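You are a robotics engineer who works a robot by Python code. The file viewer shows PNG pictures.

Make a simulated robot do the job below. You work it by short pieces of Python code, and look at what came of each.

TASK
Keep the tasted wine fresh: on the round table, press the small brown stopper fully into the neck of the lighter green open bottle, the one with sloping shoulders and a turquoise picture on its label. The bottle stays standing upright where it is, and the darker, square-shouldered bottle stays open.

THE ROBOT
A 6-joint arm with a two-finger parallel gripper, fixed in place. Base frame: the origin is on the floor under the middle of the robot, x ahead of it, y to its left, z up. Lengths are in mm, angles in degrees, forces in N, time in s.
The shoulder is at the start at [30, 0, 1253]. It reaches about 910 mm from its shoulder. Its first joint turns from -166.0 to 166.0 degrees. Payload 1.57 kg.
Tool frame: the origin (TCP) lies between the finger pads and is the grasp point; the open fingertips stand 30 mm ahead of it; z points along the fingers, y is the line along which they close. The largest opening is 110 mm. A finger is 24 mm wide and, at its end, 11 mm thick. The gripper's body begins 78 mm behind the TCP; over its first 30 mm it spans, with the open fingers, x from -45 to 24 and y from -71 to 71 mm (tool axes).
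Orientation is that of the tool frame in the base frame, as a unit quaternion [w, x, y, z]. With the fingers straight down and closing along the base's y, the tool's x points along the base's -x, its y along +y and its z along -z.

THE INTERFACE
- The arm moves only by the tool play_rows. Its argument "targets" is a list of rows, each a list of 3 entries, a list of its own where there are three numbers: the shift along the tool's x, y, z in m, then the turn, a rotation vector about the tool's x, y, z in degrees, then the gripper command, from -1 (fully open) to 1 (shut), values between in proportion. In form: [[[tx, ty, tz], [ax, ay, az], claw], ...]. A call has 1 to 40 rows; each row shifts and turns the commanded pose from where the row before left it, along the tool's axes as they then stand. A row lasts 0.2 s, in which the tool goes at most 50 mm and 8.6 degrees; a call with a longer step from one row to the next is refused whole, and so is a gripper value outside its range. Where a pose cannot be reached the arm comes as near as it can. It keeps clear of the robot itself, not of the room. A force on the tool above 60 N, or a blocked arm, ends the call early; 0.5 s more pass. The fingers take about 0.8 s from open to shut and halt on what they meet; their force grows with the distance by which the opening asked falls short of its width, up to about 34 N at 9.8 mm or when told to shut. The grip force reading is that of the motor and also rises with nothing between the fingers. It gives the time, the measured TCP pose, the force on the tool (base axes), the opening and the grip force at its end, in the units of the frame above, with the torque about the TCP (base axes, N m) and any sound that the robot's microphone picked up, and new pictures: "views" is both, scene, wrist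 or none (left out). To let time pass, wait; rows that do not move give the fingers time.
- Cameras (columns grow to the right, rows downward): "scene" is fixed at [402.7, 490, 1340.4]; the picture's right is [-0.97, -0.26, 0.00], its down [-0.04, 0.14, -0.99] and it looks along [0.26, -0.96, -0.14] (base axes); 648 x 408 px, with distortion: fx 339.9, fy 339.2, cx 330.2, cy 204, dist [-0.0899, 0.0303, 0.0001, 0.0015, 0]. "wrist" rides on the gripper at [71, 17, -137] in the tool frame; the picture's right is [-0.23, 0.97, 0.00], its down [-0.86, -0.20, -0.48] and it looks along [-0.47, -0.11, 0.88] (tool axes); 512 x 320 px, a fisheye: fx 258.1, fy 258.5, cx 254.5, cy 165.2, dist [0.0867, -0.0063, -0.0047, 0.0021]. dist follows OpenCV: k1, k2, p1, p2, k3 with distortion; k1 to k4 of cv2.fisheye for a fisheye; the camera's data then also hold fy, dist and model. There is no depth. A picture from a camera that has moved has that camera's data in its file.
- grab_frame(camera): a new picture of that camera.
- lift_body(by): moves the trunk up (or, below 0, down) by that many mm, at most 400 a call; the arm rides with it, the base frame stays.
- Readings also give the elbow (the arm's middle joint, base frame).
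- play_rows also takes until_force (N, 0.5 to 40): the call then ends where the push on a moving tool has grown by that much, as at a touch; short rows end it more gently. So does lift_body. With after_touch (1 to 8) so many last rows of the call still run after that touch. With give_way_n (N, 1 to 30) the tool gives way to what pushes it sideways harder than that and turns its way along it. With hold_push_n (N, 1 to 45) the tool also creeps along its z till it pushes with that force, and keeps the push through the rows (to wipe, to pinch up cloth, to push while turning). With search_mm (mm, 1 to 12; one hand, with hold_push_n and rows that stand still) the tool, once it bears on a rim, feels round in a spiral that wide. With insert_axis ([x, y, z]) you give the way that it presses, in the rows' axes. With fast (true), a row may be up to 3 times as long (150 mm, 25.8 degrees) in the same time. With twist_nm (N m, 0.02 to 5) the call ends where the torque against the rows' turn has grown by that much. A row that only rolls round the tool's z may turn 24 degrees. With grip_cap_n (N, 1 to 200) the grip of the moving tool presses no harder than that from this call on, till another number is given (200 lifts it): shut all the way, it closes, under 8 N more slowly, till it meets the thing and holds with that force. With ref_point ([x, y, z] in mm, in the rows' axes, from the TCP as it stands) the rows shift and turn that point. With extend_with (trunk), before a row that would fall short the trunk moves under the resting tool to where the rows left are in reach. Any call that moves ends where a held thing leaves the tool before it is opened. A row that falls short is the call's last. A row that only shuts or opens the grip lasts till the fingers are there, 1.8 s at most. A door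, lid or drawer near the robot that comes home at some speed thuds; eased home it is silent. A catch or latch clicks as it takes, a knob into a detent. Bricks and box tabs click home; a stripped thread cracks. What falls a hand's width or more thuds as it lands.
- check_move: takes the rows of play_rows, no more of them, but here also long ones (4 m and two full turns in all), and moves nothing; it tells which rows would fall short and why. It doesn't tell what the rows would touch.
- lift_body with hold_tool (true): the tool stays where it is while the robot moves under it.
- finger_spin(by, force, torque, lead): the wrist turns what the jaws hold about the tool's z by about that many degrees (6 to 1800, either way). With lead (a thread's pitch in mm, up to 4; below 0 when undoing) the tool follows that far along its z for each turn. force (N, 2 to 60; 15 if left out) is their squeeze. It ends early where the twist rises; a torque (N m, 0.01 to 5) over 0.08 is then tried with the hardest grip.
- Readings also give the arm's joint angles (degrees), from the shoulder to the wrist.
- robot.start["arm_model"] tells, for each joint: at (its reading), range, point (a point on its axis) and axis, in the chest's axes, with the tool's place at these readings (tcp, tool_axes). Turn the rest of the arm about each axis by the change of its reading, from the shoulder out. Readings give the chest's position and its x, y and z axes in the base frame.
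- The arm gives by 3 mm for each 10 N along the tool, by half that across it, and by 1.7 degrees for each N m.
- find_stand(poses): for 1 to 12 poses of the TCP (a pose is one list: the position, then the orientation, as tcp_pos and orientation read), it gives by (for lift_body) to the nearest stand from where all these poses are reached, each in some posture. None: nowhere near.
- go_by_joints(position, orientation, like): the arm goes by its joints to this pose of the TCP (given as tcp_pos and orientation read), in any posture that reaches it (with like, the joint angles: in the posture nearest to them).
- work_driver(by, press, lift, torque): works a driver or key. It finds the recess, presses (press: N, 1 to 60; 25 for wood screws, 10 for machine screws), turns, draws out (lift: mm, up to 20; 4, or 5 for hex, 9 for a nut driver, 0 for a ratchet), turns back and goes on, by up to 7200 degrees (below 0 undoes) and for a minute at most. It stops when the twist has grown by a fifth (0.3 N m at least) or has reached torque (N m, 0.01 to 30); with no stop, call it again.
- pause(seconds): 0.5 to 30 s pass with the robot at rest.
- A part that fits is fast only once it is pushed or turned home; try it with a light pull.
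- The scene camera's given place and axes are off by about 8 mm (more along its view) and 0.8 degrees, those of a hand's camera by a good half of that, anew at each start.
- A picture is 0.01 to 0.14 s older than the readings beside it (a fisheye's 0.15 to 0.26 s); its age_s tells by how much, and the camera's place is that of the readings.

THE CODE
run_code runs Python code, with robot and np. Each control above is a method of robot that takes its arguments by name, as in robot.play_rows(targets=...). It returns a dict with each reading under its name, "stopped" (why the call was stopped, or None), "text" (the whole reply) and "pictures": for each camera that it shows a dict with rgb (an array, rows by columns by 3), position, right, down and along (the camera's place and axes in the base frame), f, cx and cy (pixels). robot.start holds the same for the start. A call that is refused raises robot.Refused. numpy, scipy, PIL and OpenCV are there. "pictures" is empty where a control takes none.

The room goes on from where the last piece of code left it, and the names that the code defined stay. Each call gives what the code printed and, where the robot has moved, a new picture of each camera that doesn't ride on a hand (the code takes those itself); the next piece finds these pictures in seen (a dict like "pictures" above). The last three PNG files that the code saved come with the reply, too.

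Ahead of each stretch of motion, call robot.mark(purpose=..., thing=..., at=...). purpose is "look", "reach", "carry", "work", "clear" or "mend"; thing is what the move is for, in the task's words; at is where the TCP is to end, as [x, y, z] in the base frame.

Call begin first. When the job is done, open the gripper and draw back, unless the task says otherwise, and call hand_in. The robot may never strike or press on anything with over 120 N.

Request:
begin()

```text
The code runs in /workdir/runs/start0.
time_s: 0.0
tcp_pos: [184.6, -403.8, 1272.1]
orientation: [0.0, 0.0, 1.0, 0.001]
force: [0.3, 0.0, -0.2]
wrist_torque: [-0.01, -0.01, -0.06]
gripper_width: 109.7
gripper_force: 0.0
joint angles: [69.1, 14.2, 0.0, 93.4, -25.0, 86.0, -94.1]
elbow: [72.5, -111.4, 1574.1]
trunk travel left (down, up): [-246.0, 344.0]
chest position: [-0.6, 0.7, 1253.5]
chest axes: [[1.0, 0.0, 0.0], [0.0, 1.0, 0.0], [0.0, 0.0, 1.0]]
at 0 s; pictures: scene
```

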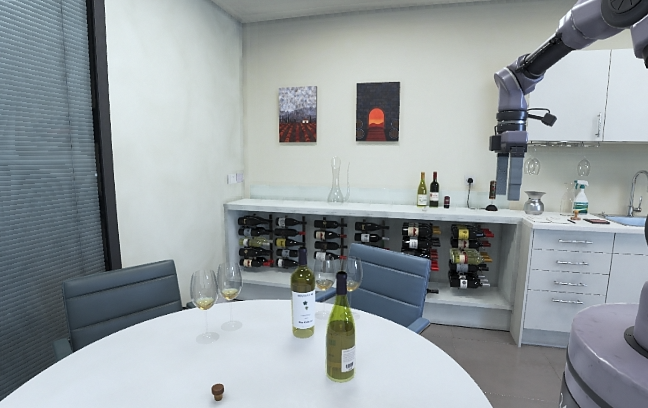

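```python
import cv2, json
from PIL import Image
print({k:v for k,v in robot.start.items() if k not in('pictures',)})
s=robot.grab_frame(camera='scene'); w=robot.grab_frame(camera='wrist')
S=s['pictures']['scene']; W=w['pictures']['wrist']
print({k:v for k,v in S.items() if k!='rgb'});print({k:v for k,v in W.items() if k!='rgb'})
def crop(p,box,sc,name):
    im=Image.fromarray(p['rgb']).crop(box); im=im.resize((im.width*sc,im.height*sc),Image.BICUBIC); im.save(name)
crop(S,(170,230,400,408),5,'a.png')
crop(W,(0,0,512,320),2,'b.png')
```

```text
{'stopped': None, 'text': 'time_s: 0.0\ntcp_pos: [184.6, -403.8, 1272.1]\norientation: [0.0, 0.0, 1.0, 0.001]\nforce: [0.3, 0.0, -0.2]\nwrist_torque: [-0.01, -0.01, -0.06]\ngripper_width: 109.7\ngripper_force: 0.0\njoint angles: [69.1, 14.2, 0.0, 93.4, -25.0, 86.0, -94.1]\nelbow: [72.5, -111.4, 1574.1]\ntrunk travel left (down, up): [-246.0, 344.0]\nchest position: [-0.6, 0.7, 1253.5]\nchest axes: [[1.0, 0.0, 0.0], [0.0, 1.0, 0.0], [0.0, 0.0, 1.0]]', 'time_s': 0.0, 'tcp_pos': [184.6, -403.8, 1272.1], 'orientation': [0.0, 0.0, 1.0, 0.001], 'force': [0.3, 0.0, -0.2], 'wrist_torque': [-0.01, -0.01, -0.06], 'gripper_width': 109.7, 'gripper_force': 0.0, 'joint angles': [69.1, 14.2, 0.0, 93.4, -25.0, 86.0, -94.1], 'elbow': [72.5, -111.4, 1574.1], 'trunk travel left (down, up)': [-246.0, 344.0], 'chest position': [-0.6, 0.7, 1253.5], 'chest axes': [[1.0, 0.0, 0.0], [0.0, 1.0, 0.0], [0.0, 0.0, 1.0]], 'arm_model': {'at': [69.06, 14.22, 0.0, 93.38, -25.01, 86.01, -94.07], 'range': [[-164.0, 164.0], [-84.0, 118.0], [0.0, 0.0], [2.0, 147.0], [-164.0, 164.0], [-164.0, 164.0], [-172.0, 172.0]], 'point': [[30.0, 0.0, -161.9], [30.0, 0.0, 0.0], [39.0, -23.6, 99.8], [72.8, -111.8, 323.7], [111.2, -212.3, 327.9], [184.6, -404.1, 262.7], [184.6, -404.1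, 192.7]], 'axis': [[0.0, 0.0, -1.0], [0.934, 0.3573, 0.0], [0.0, 0.0, 0.0], [0.934, 0.3573, 0.0], [0.3406, -0.8902, -0.3024], [0.8637, -0.0615, -0.5002], [-0.0001, 0.0, -1.0]], 'slides': [False, False, False, False, False, False, False], 'tcp': [184.6, -404.1, 19.7], 'tool_axes': [[-1.0, -0.0001, 0.0001], [-0.0001, 1.0, 0.0], [-0.0001, 0.0, -1.0]]}}
{'position': array([ 402.7,  490. , 1340.4]), 'right': array([-0.9657, -0.2598,  0.    ]), 'down': array([-0.0375,  0.1394, -0.9895]), 'along': array([ 0.2571, -0.9555, -0.1444]), 'f': 339.9, 'cx': 330.2, 'cy': 204.0, 'fy': 339.2, 'dist': array([-0.0899,  0.0303,  0.0001,  0.0015,  0.    ]), 'model': 'radial', 'age_s': 0.098}
{'position': array([ 113.5, -387.2, 1409.1]), 'right': array([2.264e-01, 9.741e-01, 9.000e-04]), 'down': array([ 0.8546, -0.1991,  0.4797]), 'along': array([ 0.4673, -0.1077, -0.8775]), 'f': 258.1, 'cx': 254.5, 'cy': 165.2, 'fy': 258.5, 'dist': array([ 0.0867, -0.0063, -0.0047,  0.0021]), 'model': 'fisheye', 'age_s': 0.198}
at 0 s; pictures: a.png, b.png
```

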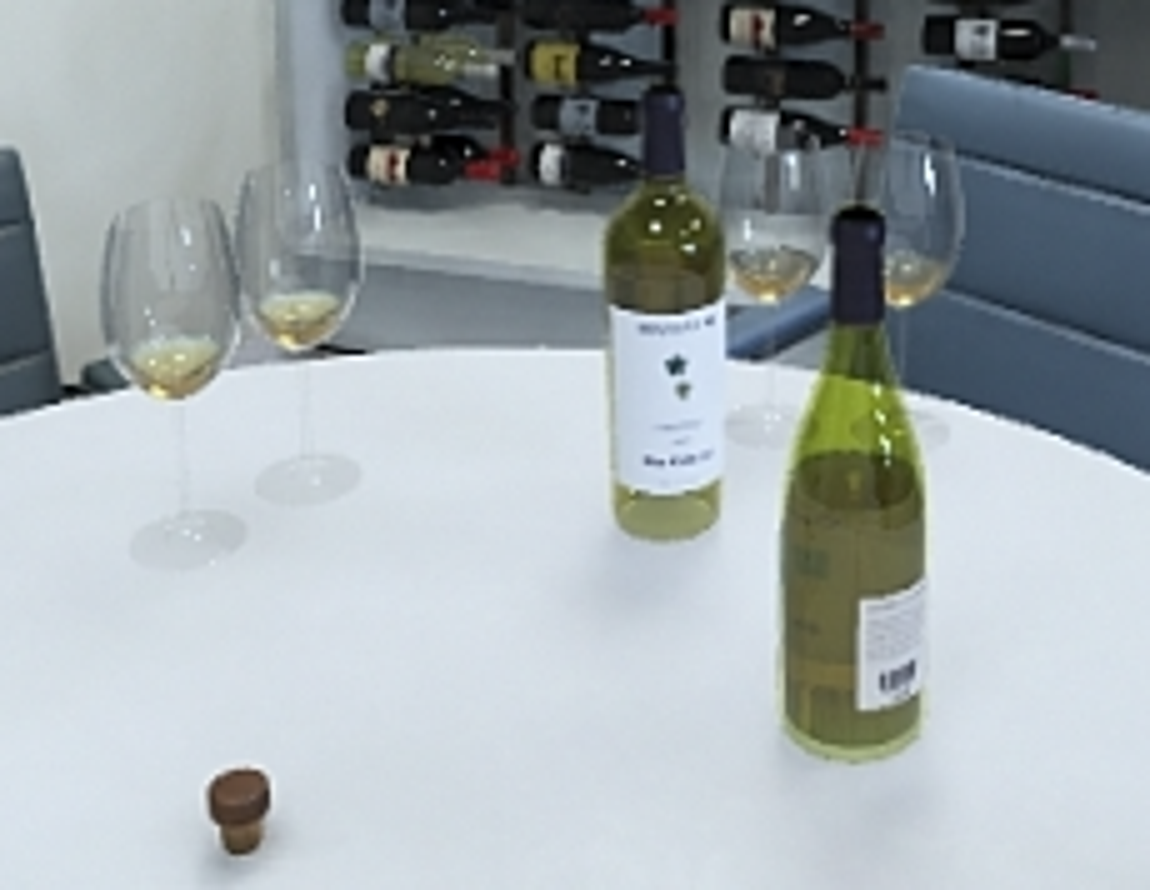

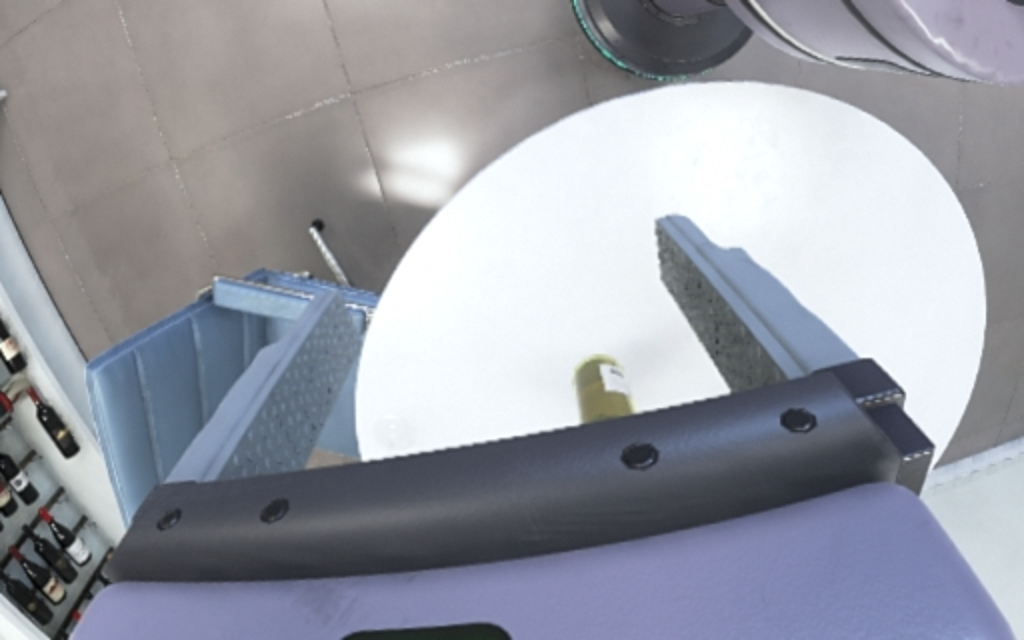

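```python
from scipy.spatial.transform import Rotation as Rot
from scipy.optimize import least_squares
def K(p): return np.array([[p['f'],0,p['cx']],[0,p['fy'],p['cy']],[0,0,1.]])
def Rc(p): return np.array([p['right'],p['down'],p['along']]).T
def ray(p,u,v):
    pt=np.array([[[u,v]]],float)
    if p['model']=='fisheye': q=cv2.fisheye.undistortPoints(pt,K(p),np.array(p['dist'],float))
    else: q=cv2.undistortPointsIter(pt,K(p),np.array(p['dist'],float),None,None,(3,100,1e-10))
    d=Rc(p)@np.array([q[0,0,0],q[0,0,1],1]); return d/np.linalg.norm(d)
def proj(p,X):
    X=np.atleast_2d(np.array(X,float)); c=np.linalg.solve(Rc(p),(X-p['position']).T).T
    if p['model']=='fisheye': q,_=cv2.fisheye.projectPoints(np.ascontiguousarray(c).reshape(-1,1,3),np.zeros(3),np.zeros(3),K(p),np.array(p['dist'],float))
    else: q,_=cv2.projectPoints(np.ascontiguousarray(c).reshape(-1,1,3),np.zeros(3),np.zeros(3),K(p),np.array(p['dist'],float))
    return q.reshape(-1,2)
def onz(p,u,v,z):
    d=ray(p,u,v); return p['position']+d*(z-p['position'][2])/d[2]
def tri(obs):
    A=np.zeros((3,3));b=np.zeros(3)
    for p,u,v in obs:
        d=ray(p,u,v);M=np.eye(3)-np.outer(d,d);A+=M;b+=M@p['position']
    X=np.linalg.solve(A,b)
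    return X,[np.linalg.norm(np.cross(X-p['position'],ray(p,u,v))) for p,u,v in obs]
print(tri([(S,170+852/5,230+728/5),(W,299,187)]))
es=[(0,420),(200,368),(400,350),(550,348),(780,365),(950,398),(1100,450)]
ew=[(356,400),(385,280),(460,190),(560,120),(700,82),(850,110),(950,200),(986,310),(965,420)]
for z in (700,720,740,760,780,800):
    a=np.array([onz(S,170+u/5-.5,230+v/5-.5,z) for u,v in es]+[onz(S,492,406,z),onz(S,1,403,z)])
    b=np.array([onz(W,u/2-.5,v/2-.5,z) for u,v in ew])
    out=[]
    for P in (a,b):
        r=least_squares(lambda c:np.linalg.norm(P[:,:2]-c[:2],axis=1)-c[2],[700,-300,600]); out.append(r.x.round())
    print(z,out,onz(S,170+852/5,230+728/5,z).round(),onz(S,170+240/5,230+845/5,z).round(),onz(S,170+667/5,230+520/5,z).round())
crop(S,(200,372,240,408),20,'a.png'); crop(S,(320,262,362,304),20,'b.png')
```

```text
(array([ 596.42778444, -350.90877381,  718.62245771]), [np.float64(3.920809074351541), np.float64(3.92080907435163)])
700 [array([ 831., -215.,  646.]), array([ 837., -182.,  654.])] [ 606. -380.  700.] [ 896. -192.  700.] [ 790. -576.  700.]
720 [array([ 818., -193.,  625.]), array([ 816., -188.,  635.])] [ 600. -353.  720.] [ 881. -171.  720.] [ 778. -543.  720.]
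740 [array([ 804., -171.,  605.]), array([ 796., -194.,  617.])] [ 593. -326.  740.] [ 865. -150.  740.] [ 766. -510.  740.]
760 [array([ 791., -149.,  585.]), array([ 776., -200.,  598.])] [ 587. -298.  760.] [ 850. -128.  760.] [ 754. -476.  760.]
780 [array([ 777., -127.,  565.]), array([ 755., -206.,  580.])] [ 581. -271.  780.] [ 835. -107.  780.] [ 742. -443.  780.]
800 [array([ 764., -105.,  545.]), array([ 735., -211.,  562.])] [ 574. -244.  800.] [819. -86. 800.] [ 730. -410.  800.]
at 0 s; pictures: a.png, b.png
```

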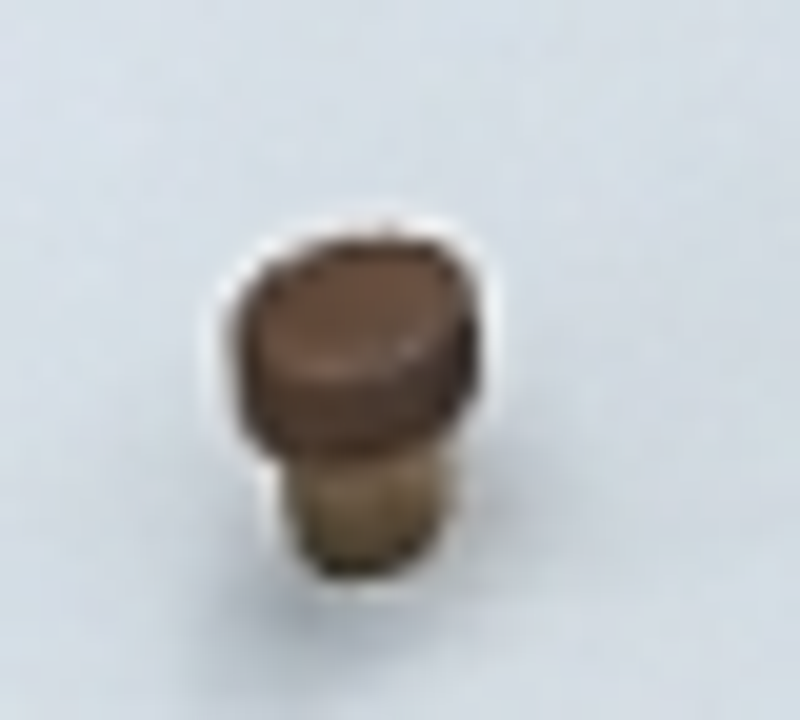

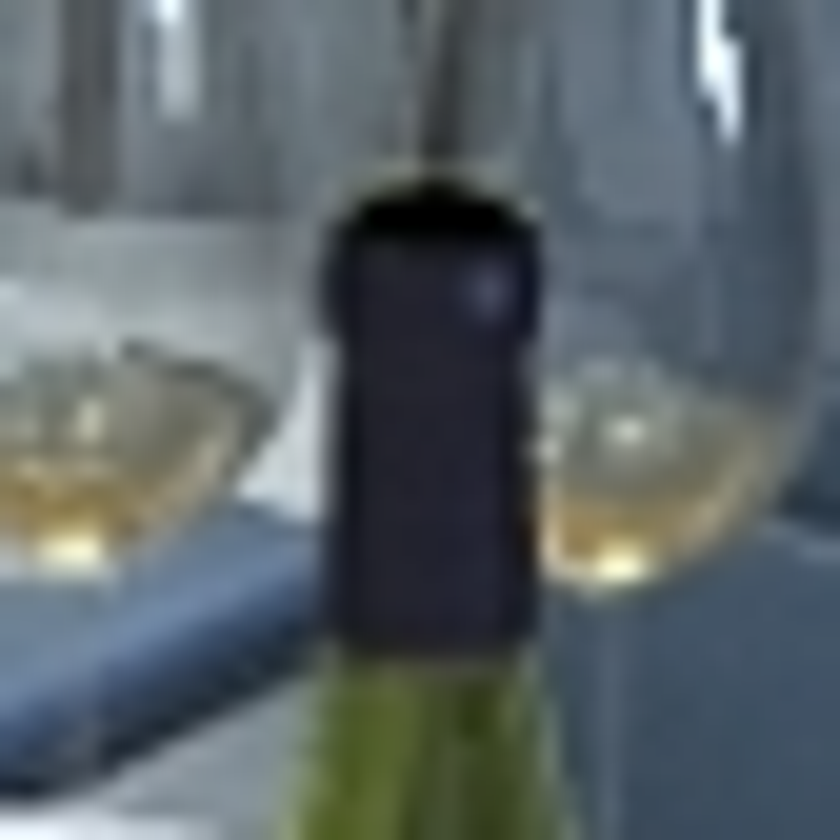

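```python
AM=robot.start['arm_model']
def fk(q,chestz=1253.5,full=False):
    R=np.eye(3);t=np.zeros(3);pts=[]
    for i in range(7):
        a=np.array(AM['axis'][i],float);p=np.array(AM['point'][i],float)
        pts.append(R@p+t)
        if np.linalg.norm(a)<.5: continue
        Ri=Rot.from_rotvec(a/np.linalg.norm(a)*np.radians(q[i]-AM['at'][i])).as_matrix()
        t=R@(p-Ri@p)+t;R=R@Ri
    off=np.array([0,0.3,chestz-1.1])
    P=R@np.array(AM['tcp'])+t+off; T=R@np.array(AM['tool_axes']).T
    return (P,T,np.array(pts)+off) if full else (P,T)
idx=[0,1,3,4,5,6]
lo=np.array(AM['range'])[idx,0];hi=np.array(AM['range'])[idx,1]
def ik(P,T,q0,chestz):
    def f(x):
        q=np.zeros(7);q[idx]=x;p,t=fk(q,chestz)
        return np.r_[p-P,300*Rot.from_matrix(t@T.T).as_rotvec()]
    r=least_squares(f,np.clip(np.array(q0,float)[idx],lo+.01,hi-.01),bounds=(lo,hi))
    q=np.zeros(7);q[idx]=r.x;return q,np.linalg.norm(r.fun)
def ori(az,dip):
    a,d=np.radians([az,dip]); z=np.array([np.cos(a)*np.cos(d),np.sin(a)*np.cos(d),-np.sin(d)])
    x=np.array([np.cos(a)*np.sin(d),np.sin(a)*np.sin(d),np.cos(d)]);return np.array([x,np.cross(z,x),z]).T
def quat(T):
    q=Rot.from_matrix(T).as_quat();return [float(q[3]),float(q[0]),float(q[1]),float(q[2])]
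def mat(q): return Rot.from_quat([q[1],q[2],q[3],q[0]]).as_matrix()
# stopper dims
b=onz(S,217.6,398.5,722);print(b)
def at_xy(p,u,v,xy):
    d=ray(p,u,v);t=np.dot(np.array(xy)-p['position'][:2],d[:2])/np.dot(d[:2],d[:2]);return p['position']+t*d
print('top',at_xy(S,217.4,387,b[:2]),'under',at_xy(S,217.4,391.3,b[:2]))
print('bottle top',at_xy(S,341.2,272.3,[598,-350]),at_xy(S,335.8,276,[598,-350])-at_xy(S,346.6,276,[598,-350]))
for e in (2,5,10,15,20,25,30):
    P,T,pts=fk([0,0,0,e,0,0,0],full=True);print(e,np.linalg.norm(pts[5]-pts[1]))
rng=np.random.default_rng(0)
for dip in (10,20,25,30,35,40,45):
    T=ori(-11.3,dip);P=np.array([880,-170,755])-T[:,2]*18
    sols=[]
    for k in range(8):
        q,e=ik(P,T,[11,80,0,30,rng.uniform(-160,160),rng.uniform(-60,60),rng.uniform(-170,170)],1008)
        if not any(np.abs(q-s[0]).max()<3 for s in sols): sols.append((q.round(),round(e,1)))
    print(dip,sorted(sols,key=lambda s:s[1])[:3])
    print(robot.find_stand(poses=[list(map(float,P))+quat(T)])['text'])
```

```text
[ 881.32454592 -170.2864047   722.        ]
top [ 879.77997405 -171.40053187  755.56131235] under [ 880.50099163 -170.88181381  743.12083717]
bottle top [ 598.55861086 -349.86973129 1031.33186785] [27.90429412  6.52370925 -0.33500809]
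2 661.1094540587372
5 662.4934052348169
10 663.7922793673511
15 663.8295704877526
20 662.6052072756065
25 660.1215314027204
30 656.3832933082205
10 [(array([  11.,   89.,    0.,   41.,    9.,  -35., -171.]), np.float64(0.0)), (array([ 11., 108.,   0.,   2.,  14., -12., 172.]), np.float64(18.5)), (array([ 12., 108.,   0.,   2., 164.,  12.,  10.]), np.float64(18.8))]
by: None
20 [(array([  12.,   85.,    0.,   42.,    2.,  -19., -172.]), np.float64(3.3)), (array([ 12.,  85.,   0.,  40., 164.,  18.,   6.]), np.float64(11.3)), (array([ 10.,  86.,   0.,  38.,  16., -16., 172.]), np.float64(12.4))]
by: None
25 [(array([  12.,   84.,    0.,   39.,   -4.,   -9., -172.]), np.float64(2.9)), (array([ 11.,  84.,   0.,  38.,  12.,  -8., 172.]), np.float64(5.3)), (array([  11.,   85.,    0.,   36., -164.,    7.,  -19.]), np.float64(8.1))]
by: None
30 [(array([ 11.,  84.,   0.,  34.,   7.,   2., 172.]), np.float64(0.6)), (array([  11.,   84.,    0.,   34.,   -9.,    2., -172.]), np.float64(0.9)), (array([ 11.,  84.,   0.,  35., 164.,  -1.,  17.]), np.float64(1.4))]
by: None
35 [(array([ 12.,  88.,   0.,  23.,  -0.,  16., 172.]), np.float64(3.4)), (array([  11.,   85.,    0.,   30.,  -13.,   11., -172.]), np.float64(8.5)), (array([  12.,   85.,    0.,   30., -164.,  -12.,  -10.]), np.float64(9.8))]
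by: None
40 [(array([ 11.,  91.,   0.,  12.,  -7.,  30., 172.]), np.float64(7.6)), (array([  13.,   91.,    0.,   13., -164.,  -30.,   -1.]), np.float64(16.3)), (array([  10.,   84.,    0.,   28.,  -17.,   19., -172.]), np.float64(19.4))]
by: None
45 [(array([ 11.,  90.,   0.,  13.,  -9.,  36., 171.]), np.float64(19.4)), (array([  13.,   91.,    0.,   10., -164.,  -37.,    3.]), np.float64(24.0)), (array([  10.,   84.,    0.,   27.,  -19.,   25., -172.]), np.float64(32.5))]
by: None
at 0 s; pictures: scene
```

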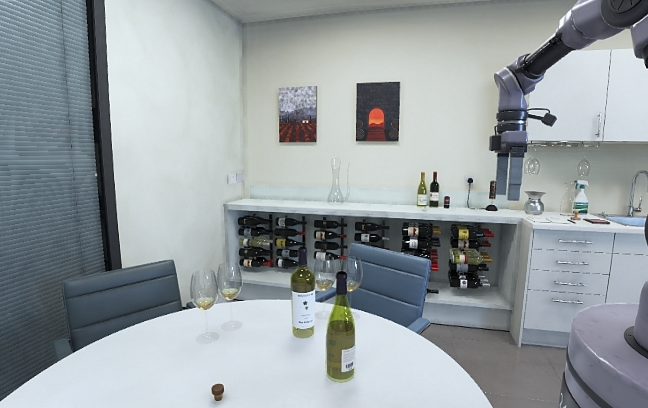

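```python
for dip in (10,15,20,25,30,35):
  for az in (-40,-30,-22,0,8,18):
    T=ori(az,dip);P=np.array([880,-170,755])-T[:,2]*16
    best=min([ik(P,T,[11,80,0,30,a,b,c],1008) for a,b,c in[(-90,25,-90),(-90,-25,-90)]],key=lambda s:s[1])
    print(dip,az,best[0].round(),round(best[1],1),robot.find_stand(poses=[list(map(float,P))+quat(T)])['text'])
```

```text
10 -40 [   1.  101.    0.   13. -116.   44.  -75.] 20.2 by: None
10 -30 [   4.  100.    0.   16. -128.   34.  -61.] 0.0 by: None
10 -22 [   7.   92.    0.   35. -158.   35.  -34.] 0.0 by: None
10 0 [  16.   92.    0.   34.  -24.  -35. -145.] 0.0 by: None
10 8 [  19.  102.    0.   13.  -56.  -34. -115.] 0.9 by: None
10 18 [  22.  101.    0.   13.  -64.  -45. -104.] 21.8 by: None
15 -40 [   1.  100.    0.   13. -106.   42.  -83.] 17.9 by: None
15 -30 [   4.   95.    0.   23. -121.   32.  -65.] 0.0 by: None
15 -22 [   7.   89.    0.   37. -150.   28.  -38.] 0.0 by: None
15 0 [  16.   89.    0.   36.  -32.  -29. -140.] 0.0 by: None
15 8 [  19.   97.    0.   20.  -62.  -32. -111.] 0.0 by: None
15 18 [ 22. 100.   0.  13. -75. -42. -96.] 19.4 by: None
20 -40 [  2.  98.   0.  13. -95.  40. -92.] 17.6 by: None
20 -30 [   4.   94.    0.   22. -106.   28.  -78.] 0.0 by: None
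20 -22 [   7.   87.    0.   36. -137.   22.  -47.] 0.0 by: None
20 0 [  16.   88.    0.   35.  -46.  -22. -130.] 0.0 by: None
20 8 [ 19.  95.   0.  20. -78. -29. -98.] 0.0 by: None
20 18 [ 21.  98.   0.  13. -85. -41. -88.] 19.1 by: None
25 -40 [   2.   96.    0.   13.  -84.   40. -102.] 19.3 by: None
25 -30 [   5.   96.    0.   13.  -78.   28. -106.] 0.3 by: None
25 -22 [   7.   87.    0.   33. -111.   16.  -70.] 0.0 by: None
25 0 [  15.   87.    0.   32.  -72.  -17. -107.] 0.0 by: None
25 8 [  18.   96.    0.   13. -101.  -29.  -74.] 1.4 by: None
25 18 [ 21.  96.   0.  13. -96. -40. -78.] 20.7 by: None
30 -40 [   3.   94.    0.   13.  -73.   40. -112.] 22.9 by: None
30 -30 [   5.   95.    0.   13.  -64.   30. -121.] 5.2 by: None
30 -22 [   8.   88.    0.   26.  -67.   16. -114.] 0.0 by: None
30 0 [  15.   89.    0.   25. -113.  -17.  -65.] 0.0 by: None
30 8 [  18.   95.    0.   13. -115.  -30.  -60.] 6.2 by: None
30 18 [  20.   94.    0.   13. -106.  -41.  -68.] 24.2 by: None
35 -40 [   3.   93.    0.   13.  -64.   41. -121.] 28.3 by: None
35 -30 [   6.   93.    0.   13.  -52.   33. -134.] 12.1 by: None
35 -22 [   8.   93.    0.   13.  -37.   27. -150.] 3.4 by: None
35 0 [  15.   93.    0.   13. -141.  -27.  -31.] 4.0 by: None
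35 8 [  17.   93.    0.   13. -127.  -33.  -47.] 13.0 by: None
35 18 [  19.   93.    0.   13. -116.  -42.  -59.] 29.5 by: None
at 0 s; pictures: scene
```

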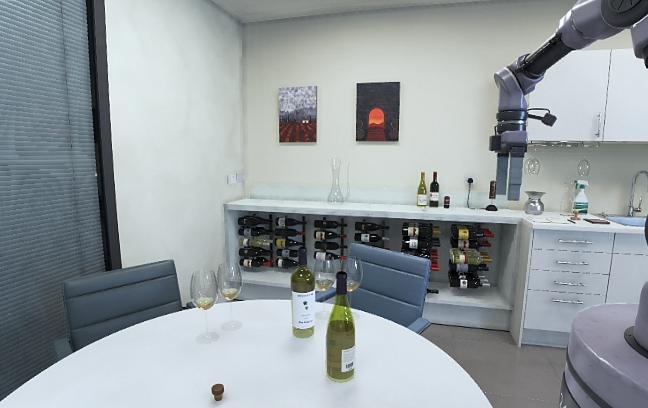

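```python
st=robot.start
print(robot.find_stand(poses=[st['tcp_pos']+st['orientation']]))
def row(P0,T0,P1,T1,g):
    return [list(map(float,T0.T@(np.array(P1)-np.array(P0))/1000)),list(map(float,np.degrees(Rot.from_matrix(T0.T@T1).as_rotvec()))),float(g)]
P0=np.array(st['tcp_pos']);T0=mat(st['orientation'])
for back in (0,16,25,40,60,100,150):
    T=ori(-24,20);P=np.array([880,-170,755])-T[:,2]*back
    print(back,P.round(),robot.find_stand(poses=[list(map(float,P))+quat(T)])['text'])
    print(robot.check_move(targets=[row(P0,T0,P,T,-1)])['text'])
```

```text
{'stopped': None, 'text': 'by: 0.0', 'by': 0.0, 'pictures': {}}
0 [ 880. -170.  755.] by: None
would fall short: row 1 (row 1: the arm is stretched; short by 124.0 mm and 22.0 degrees; no clear posture reaches the last pose from here; with extend_with the robot looks for a place from which the rows are in reach)
16 [ 866. -164.  760.] by: None
would fall short: row 1 (row 1: the arm is stretched; short by 105.0 mm and 19.0 degrees; no clear posture reaches the last pose from here; with extend_with the robot looks for a place from which the rows are in reach)
25 [ 859. -160.  764.] by: None
would fall short: row 1 (row 1: the arm is stretched; short by 95.0 mm and 16.0 degrees; the last pose is in reach with the trunk moved by -200.0 mm; with extend_with the robot looks for a place from which the rows are in reach)
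40 [ 846. -155.  769.] by: None
would fall short: row 1 (row 1: the arm is stretched; short by 80.0 mm and 14.0 degrees; the last pose is in reach with the trunk moved by -150.0 mm; with extend_with the robot looks for a place from which the rows are in reach)
60 [ 828. -147.  776.] by: -200.0
would fall short: row 1 (row 1: the arm is stretched; short by 57.0 mm and 10.0 degrees; the last pose is in reach with the trunk moved by -100.0 mm; with extend_with the robot looks for a place from which the rows are in reach)
100 [ 794. -132.  789.] by: -200.0
would fall short: row 1 (row 1: joint 2 at its end (1 is at the shoulder); short by 12.0 mm and 2.0 degrees; the last pose is in reach with the trunk moved by -150.0 mm; with extend_with the robot looks for a place from which the rows are in reach)
150 [ 751. -113.  806.] by: -200.0
every row is in reach
at 0 s; pictures: scene
```

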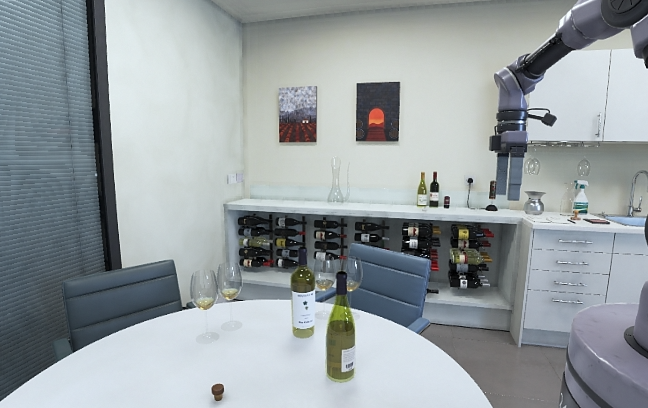

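```python
crop(S,(470,30,590,210),6,'a.png')
Tg=ori(0,20)
q0=np.array(st['joint angles'])
for name,P,cz in [('A',[660,-160,1140],1253.5),('pre',[800,-170,790],1008),('g',[862,-170,762],1008),('up',[760,-200,1000],1008),('ab',[580,-350,1090],1008),('in',[580,-350,1048],1008)]:
    q,e=ik(np.array(P,float),Tg,[16,60,0,60,-46,-22,-130],cz);print(name,q.round(),round(e,2))
    if name=='A': qA=q
for t in np.linspace(0,1,11):
    P,T,pts=fk(q0+(qA-q0)*t,full=True);print(round(t,1),P.round(),T[:,2].round(2),T[:,0].round(2),pts[5].round())
```

```text
A [  22.   41.    0.  111.  -16.  -52. -152.] 0.0
pre [  17.   70.    0.   70.  -22.  -38. -149.] 0.0
g [  16.   86.    0.   38.  -43.  -23. -133.] 0.0
up [  22.   43.    0.   82.  -51.  -28. -125.] 0.0
ab [ 47.  26.   0.  94. -75. -51. -99.] 0.0
in [  47.   29.    0.   97.  -68.  -52. -108.] 0.0
0.0 [ 184. -404. 1272.] [ 0. -0. -1.] [-1.  0. -0.] [ 184. -404. 1515.]
0.1 [ 220. -430. 1244.] [-0.01 -0.13 -0.99] [-0.95 -0.29  0.04] [ 221. -398. 1485.]
0.2 [ 265. -449. 1220.] [ 0.03 -0.26 -0.97] [-0.82 -0.55  0.12] [ 257. -387. 1455.]
0.3 [ 319. -459. 1199.] [ 0.11 -0.36 -0.93] [-0.63 -0.75  0.22] [ 291. -371. 1424.]
0.4 [ 378. -456. 1182.] [ 0.23 -0.43 -0.87] [-0.38 -0.86  0.33] [ 323. -351. 1394.]
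0.5 [ 439. -439. 1168.] [ 0.36 -0.47 -0.81] [-0.13 -0.88  0.45] [ 351. -326. 1364.]
0.6 [ 500. -408. 1157.] [ 0.51 -0.46 -0.73] [ 0.1  -0.81  0.58] [ 376. -297. 1334.]
0.7 [ 555. -363. 1149.] [ 0.65 -0.4  -0.64] [ 0.28 -0.66  0.7 ] [ 397. -266. 1305.]
0.8 [ 603. -305. 1143.] [ 0.78 -0.3  -0.55] [ 0.39 -0.45  0.8 ] [ 413. -232. 1277.]
0.9 [ 638. -236. 1141.] [ 0.88 -0.16 -0.45] [ 0.41 -0.22  0.88] [ 425. -197. 1250.]
1.0 [ 660. -160. 1140.] [ 0.94 -0.   -0.34] [0.34 0.   0.94] [ 432. -160. 1223.]
at 0 s; pictures: a.png
```

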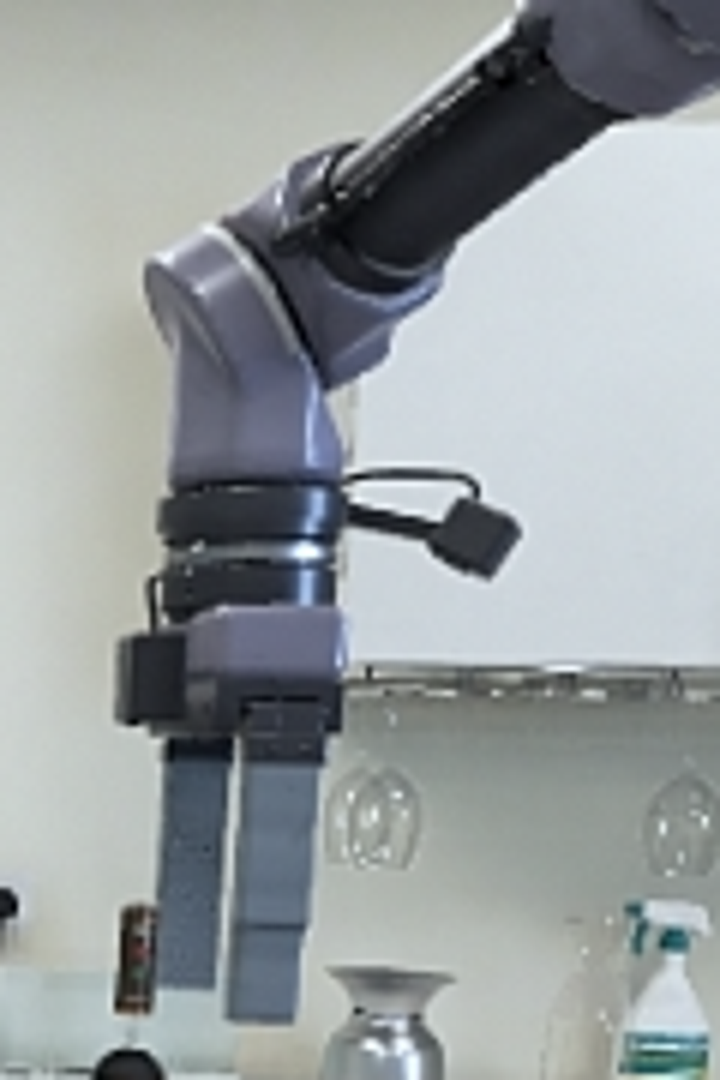

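```python
views={}
def snap(name,r=None):
    w=robot.grab_frame(camera='wrist');s=robot.grab_frame(camera='scene')
    views[name]=dict(W=w['pictures']['wrist'],S=s['pictures']['scene'],r=r)
    crop(views[name]['W'],(0,0,512,320),3,'w.png');return views[name]
PA=np.array([640,-160,1160.]);qA,e=ik(PA,Tg,qA,1253.5);print(qA.round(),e)
robot.mark(purpose='reach',thing='small brown stopper',at=[862,-170,762])
r=robot.go_by_joints(position=list(map(float,PA)),orientation=quat(Tg),like=list(map(float,qA)));print(r['text'])
v=snap('A',r)
print(proj(v['W'],[[880,-170,722],[880,-170,755],[598,-350,1031]])*3)
```

```text
[  23.   37.    0.  116.  -17.  -52. -151.] 2.8405052464485965e-13
time_s: 2.9
tcp_pos: [638.4, -160.2, 1159.9]
orientation: [-0.001, 0.82, 0.0, 0.573]
force: [0.4, 0.8, 1.1]
wrist_torque: [-0.01, -0.03, 0.02]
gripper_width: 109.7
gripper_force: 0.0
joint angles: [22.7, 36.6, 0.0, 115.7, -16.9, -52.5, -151.4]
elbow: [244.5, -90.2, 1506.4]
trunk travel left (down, up): [-246.0, 344.0]
chest position: [-0.7, 0.6, 1253.5]
chest axes: [[1.0, 0.0001, 0.0001], [-0.0001, 1.0, 0.0001], [-0.0001, -0.0001, 1.0]]
[[ 866.22981731  614.0203441 ]
 [ 861.68511123  592.58320806]
 [1420.94970605  722.13383985]]
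at 3 s; pictures: scene, w.png
```

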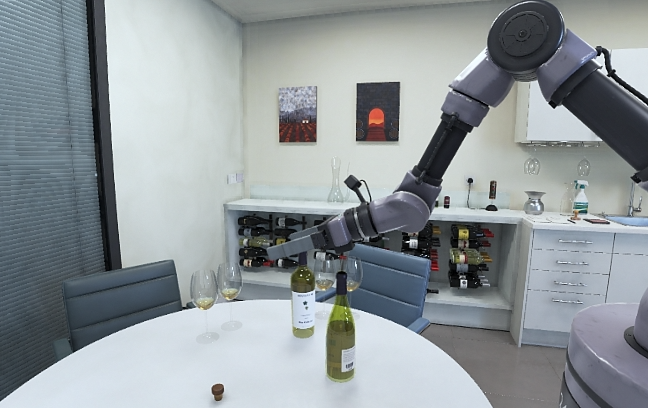

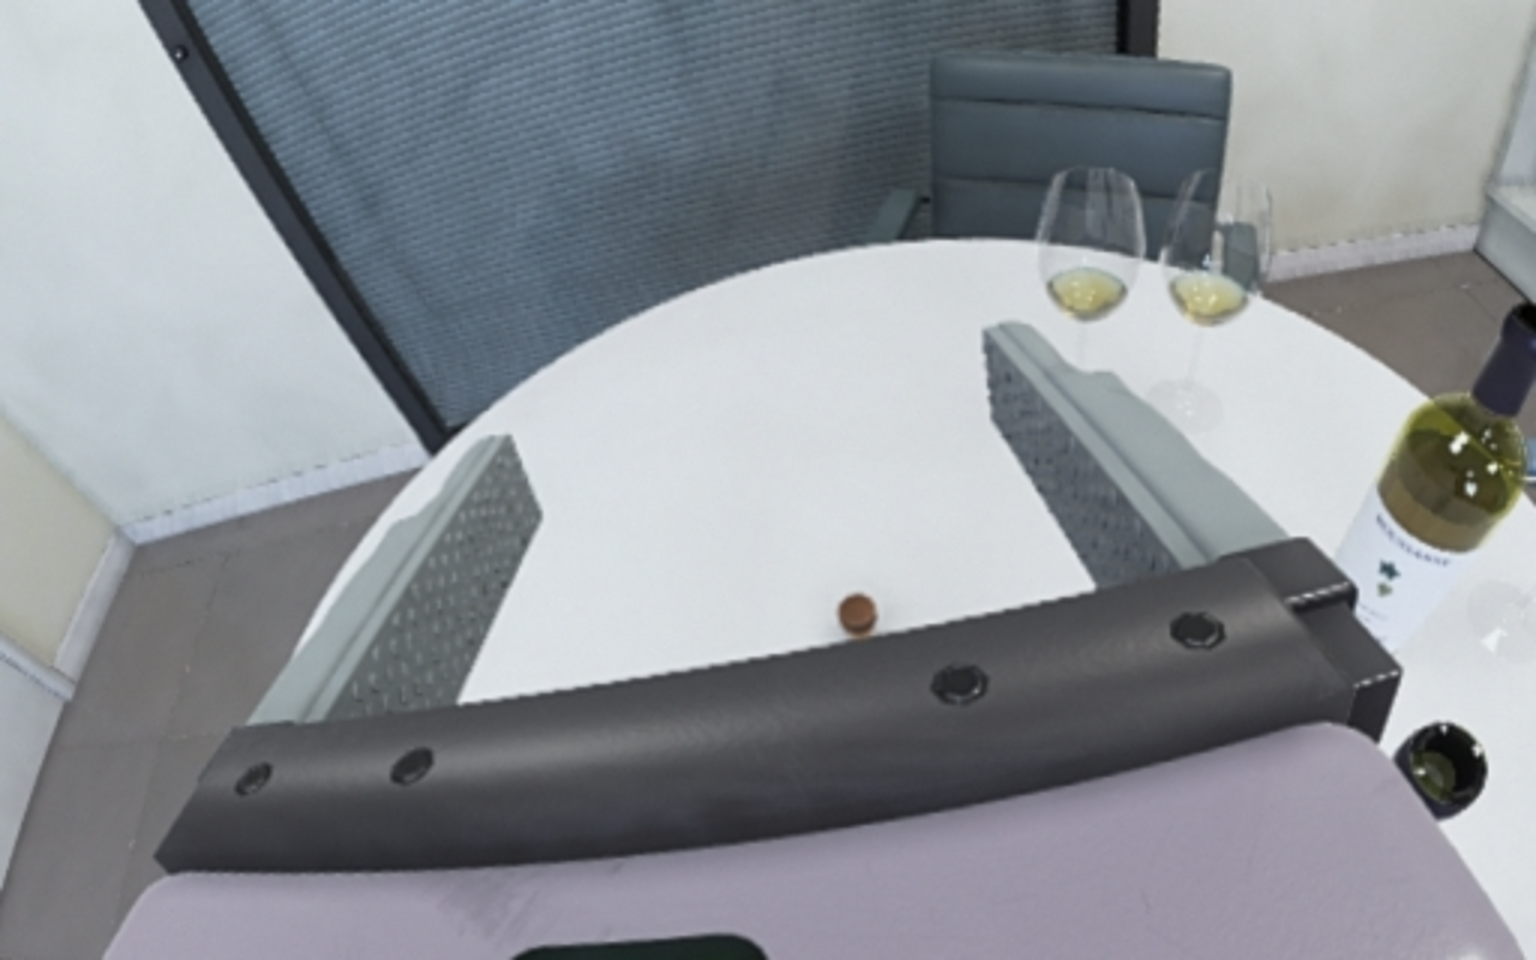

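```python
WA=views['A']['W']
def px(u,v,sc=3,o=(0,0)): return (o[0]+u/sc-.5,o[1]+v/sc-.5)
print('stopper top',tri([(S,217.3,386.9),(WA,*px(857,610))]))
print('mouth',tri([(S,341.2,272.3),(WA,*px(1446,765))]))
print('dark mouth',tri([(S,*px(662,92,5,(170,230))),(WA,*px(1528,320))]))
print('glass',tri([(S,*px(172,355,5,(170,230))),(WA,*px(1086,288))]),tri([(S,*px(298,305,5,(170,230))),(WA,*px(1208,294))]))
def tool(r): return np.array(r['tcp_pos']),mat(r['orientation'])
P,T=tool(r)
tips=np.array([[x,y,30] for y in(-55,55) for x in(12,-12)])
print((proj(WA,P+tips@T.T)+.5)*3)
SA=views['A']['S']
print((proj(SA,P+tips@T.T)+.5-[255,200])*10)
crop(SA,(255,200,375,280),10,'a.png')
crop(WA,(455,230,505,280),16,'b.png')
```

```text
stopper top (array([ 868.48310869, -162.26939122,  761.6220185 ]), [np.float64(5.358304490528587), np.float64(5.358304490528659)])
mouth (array([ 589.928536  , -348.7761393 , 1032.17465764]), [np.float64(8.159367727208611), np.float64(8.15936772720879)])
dark mouth (array([ 780.47885394, -560.47173918, 1024.86035487]), [np.float64(4.806479670903445), np.float64(4.806479670903393)])
glass (array([1083.69765409, -420.69465304,  856.20069243]), [np.float64(3.6644299073176554), np.float64(3.6644299073174724)]) (array([1049.76775302, -524.91708705,  853.79516217]), [np.float64(4.838223101361352), np.float64(4.838223101361405)])
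[[ 533.32961407  442.17978239]
 [ 566.99128488  526.58790962]
 [ 994.73607291  340.57614718]
 [1004.84537327  435.4211332 ]]
[[226.18398573 475.39750165]
 [267.88623119 589.36539296]
 [423.31463375 350.52623738]
 [459.00116634 449.41553619]]
at 3 s; pictures: a.png, b.png
```

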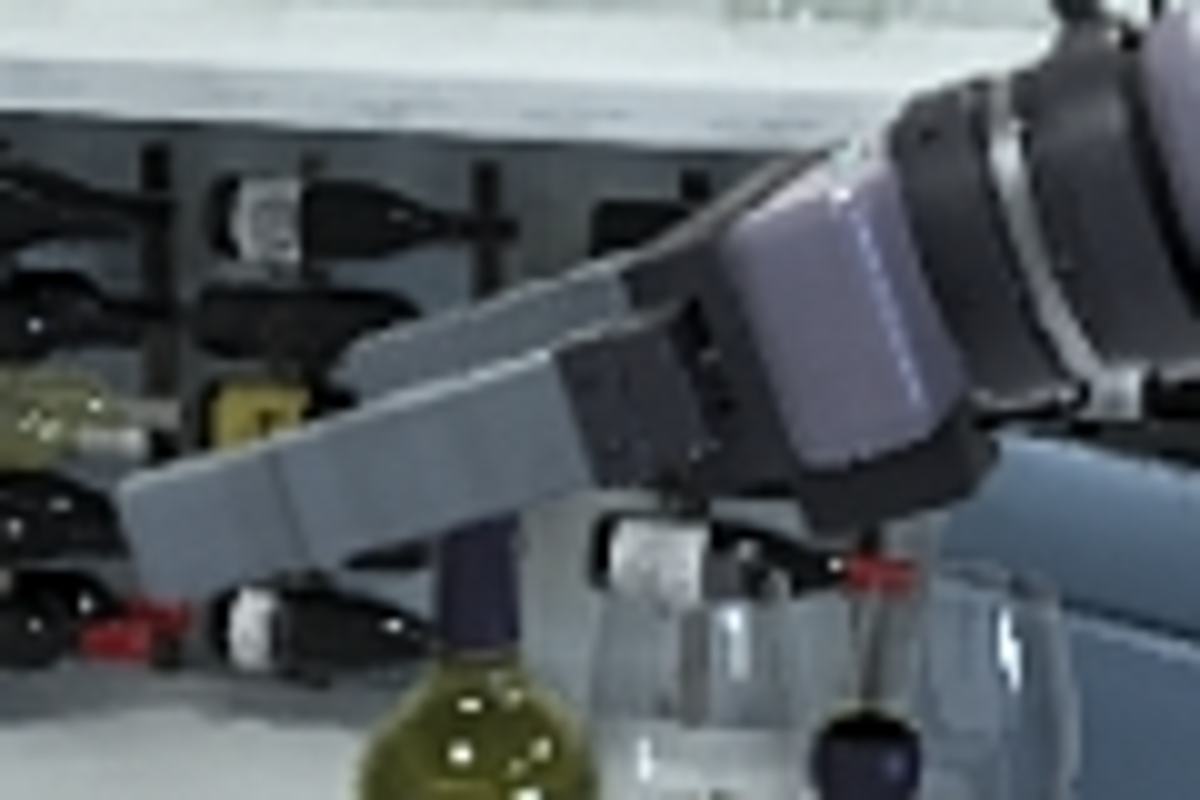

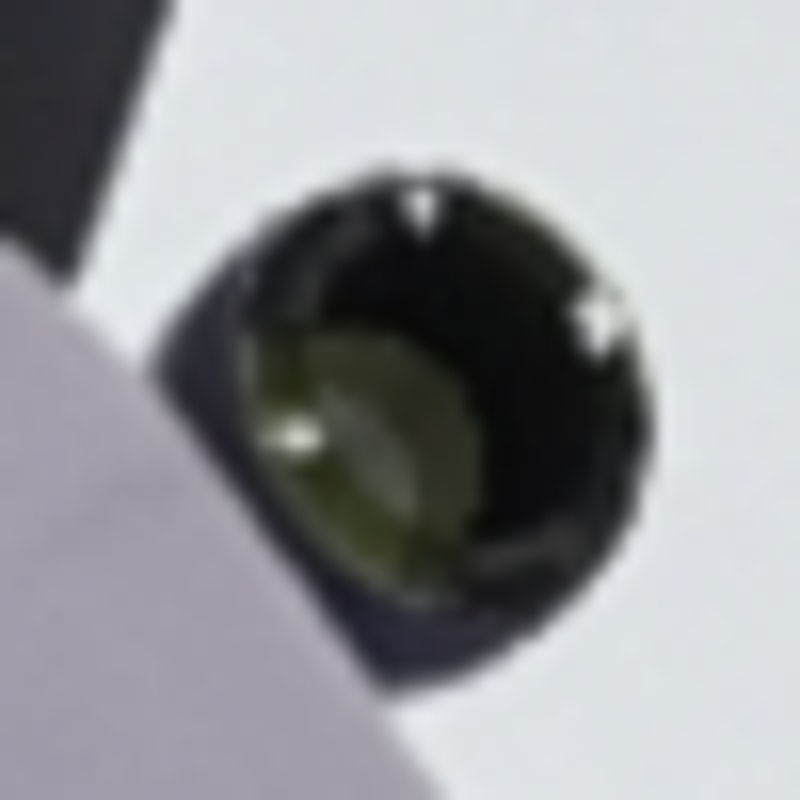

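```python
for u,v in [(572,322),(566,360),(560,400)]:
    d=ray(S,u,v);p=at_xy(S,u,v,[0,0]);print(p.round(),np.linalg.norm(p[:2]))
for u,v in [(735,10),(800,45),(870,66),(1000,83)]:
    p=at_xy(W,u/2,v/2,[0,0]);print(p.round(),np.linalg.norm(p[:2]))
print([ (onz(W,u/2,v/2,725).round(),np.linalg.norm(onz(W,u/2,v/2,725)[:2]).round()) for u,v in ew])
```

```text
[ 161.  -70. 1083.] 175.06428965425985
[ 162.  -70. 1017.] 175.96592557720797
[162. -70. 944.] 176.25911465097147
[ 86.   6. 512.] 86.25474916207207
[146. -12. 749.] 146.04876558829991
[165. -23. 911.] 166.31450261257692
[ 165.  -23. 1085.] 166.4620279349293
[(array([ 549., -751.,  725.]), np.float64(930.0)), (array([ 355., -628.,  725.]), np.float64(722.0)), (array([ 255., -487.,  725.]), np.float64(549.0)), (array([ 194., -338.,  725.]), np.float64(390.0)), (array([ 178., -148.,  725.]), np.float64(232.0)), (array([243.,  76., 725.]), np.float64(255.0)), (array([406., 280., 725.]), np.float64(493.0)), (array([640., 418., 725.]), np.float64(764.0)), (array([919., 445., 725.]), np.float64(1021.0))]
at 3 s; pictures: none, as the robot has not moved
```

```python
r=robot.lift_body(by=-244);print(r['text'])
v=snap('B',r)
```

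```text
time_s: 6.3
tcp_pos: [639.7, -159.3, 917.5]
orientation: [-0.001, 0.819, 0.0, 0.574]
force: [1.1, -0.3, 0.3]
wrist_torque: [0.02, -0.02, 0.0]
gripper_width: 109.7
gripper_force: 0.1
joint angles: [22.8, 36.5, 0.0, 115.6, -17.4, -52.4, -151.0]
elbow: [245.4, -90.3, 1263.5]
trunk travel left (down, up): [-2.0, 588.0]
chest position: [-0.1, 0.7, 1008.6]
chest axes: [[1.0, 0.0, 0.0], [0.0, 1.0, 0.0], [0.0, 0.0, 1.0]]
at 6 s; pictures: scene, w.png
```

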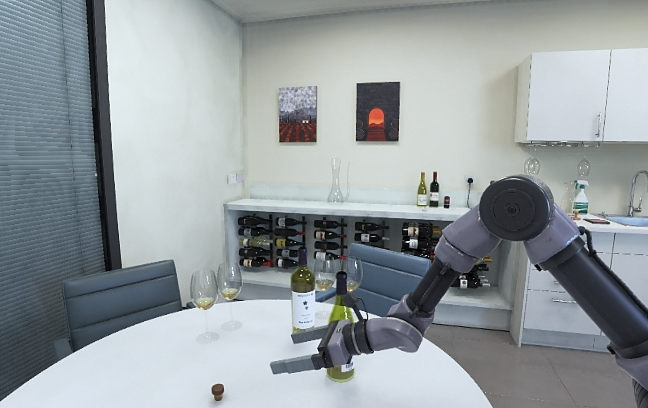

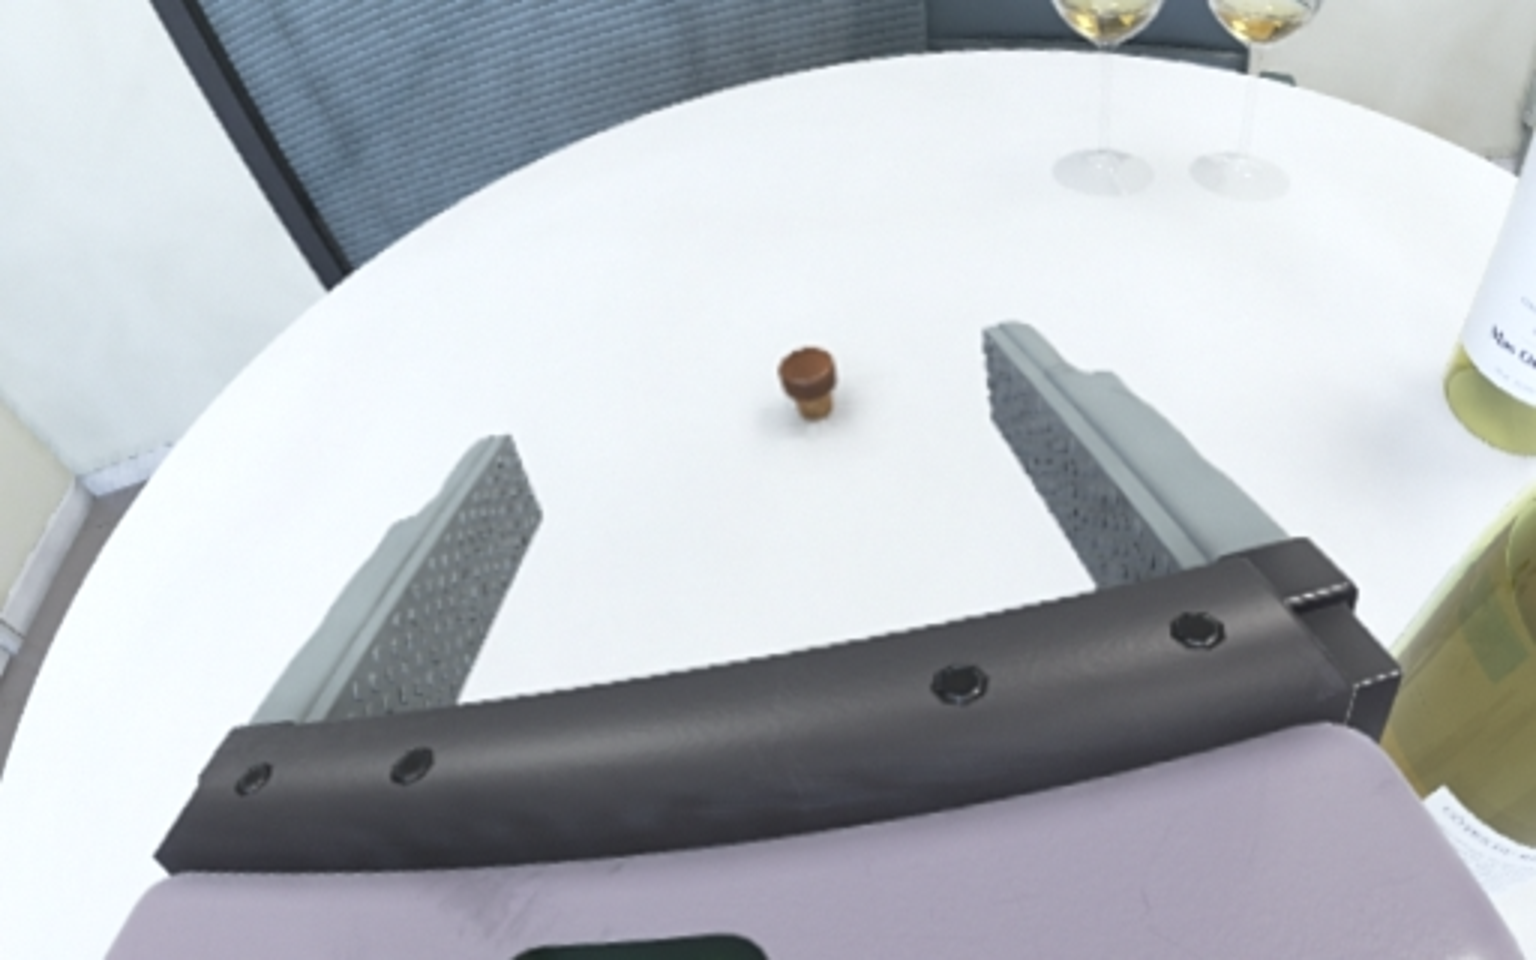

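```python
from PIL import ImageDraw
def tiles(items,name,half=16,sc=14,cols=3,marks=None):
    n=len(items);rows=(n+cols-1)//cols;w=2*half*sc
    im=Image.new('RGB',(cols*w,rows*w))
    for i,(p,u,v) in enumerate(items):
        u0,v0=int(round(u))-half,int(round(v))-half
        t=Image.fromarray(p['rgb']).crop((u0,v0,u0+2*half,v0+2*half)).resize((w,w),Image.BICUBIC);d=ImageDraw.Draw(t)
        for k in range(2*half):
            if (u0+k)%5==0: d.line([((k+.5)*sc,0),((k+.5)*sc,8)],fill='red');d.text(((k+.5)*sc-8,10),str(u0+k),fill='red')
            if (v0+k)%5==0: d.line([(0,(k+.5)*sc),(8,(k+.5)*sc)],fill='red');d.text((10,(k+.5)*sc-5),str(v0+k),fill='red')
            for j in range(2*half):
                if (u0+k)%5==0 and (v0+j)%5==0: d.rectangle([(k+.5)*sc-1,(j+.5)*sc-1,(k+.5)*sc,(j+.5)*sc],fill='red')
        if marks and marks[i] is not None:
            for a,b in marks[i]:
                x,y=(a-u0+.5)*sc,(b-v0+.5)*sc;d.ellipse([x-1.5,y-1.5,x+1.5,y+1.5],fill='lime')
        im.paste(t,((i%cols)*w,(i//cols)*w))
    im.save(name)
WB=views['B']['W'];SB=views['B']['S']
tiles([(WA,285,204),(WB,269,127),(WB,173,158),(WB,331,124),(SB,278,367),(SB,300,364)],'a.png',half=19,sc=13)
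tiles([(SA,275,251),(S,508,190),(WA,482,254)],'b.png',half=19,sc=13)
print(tri([(WA,*px(857,610)),(WB,*px(807,366))]))
```

```text
(array([ 858.86084638, -165.41754539,  766.91050412]), [np.float64(2.2392570047903035), np.float64(2.2392570047902587)])
at 6 s; pictures: a.png, b.png
```

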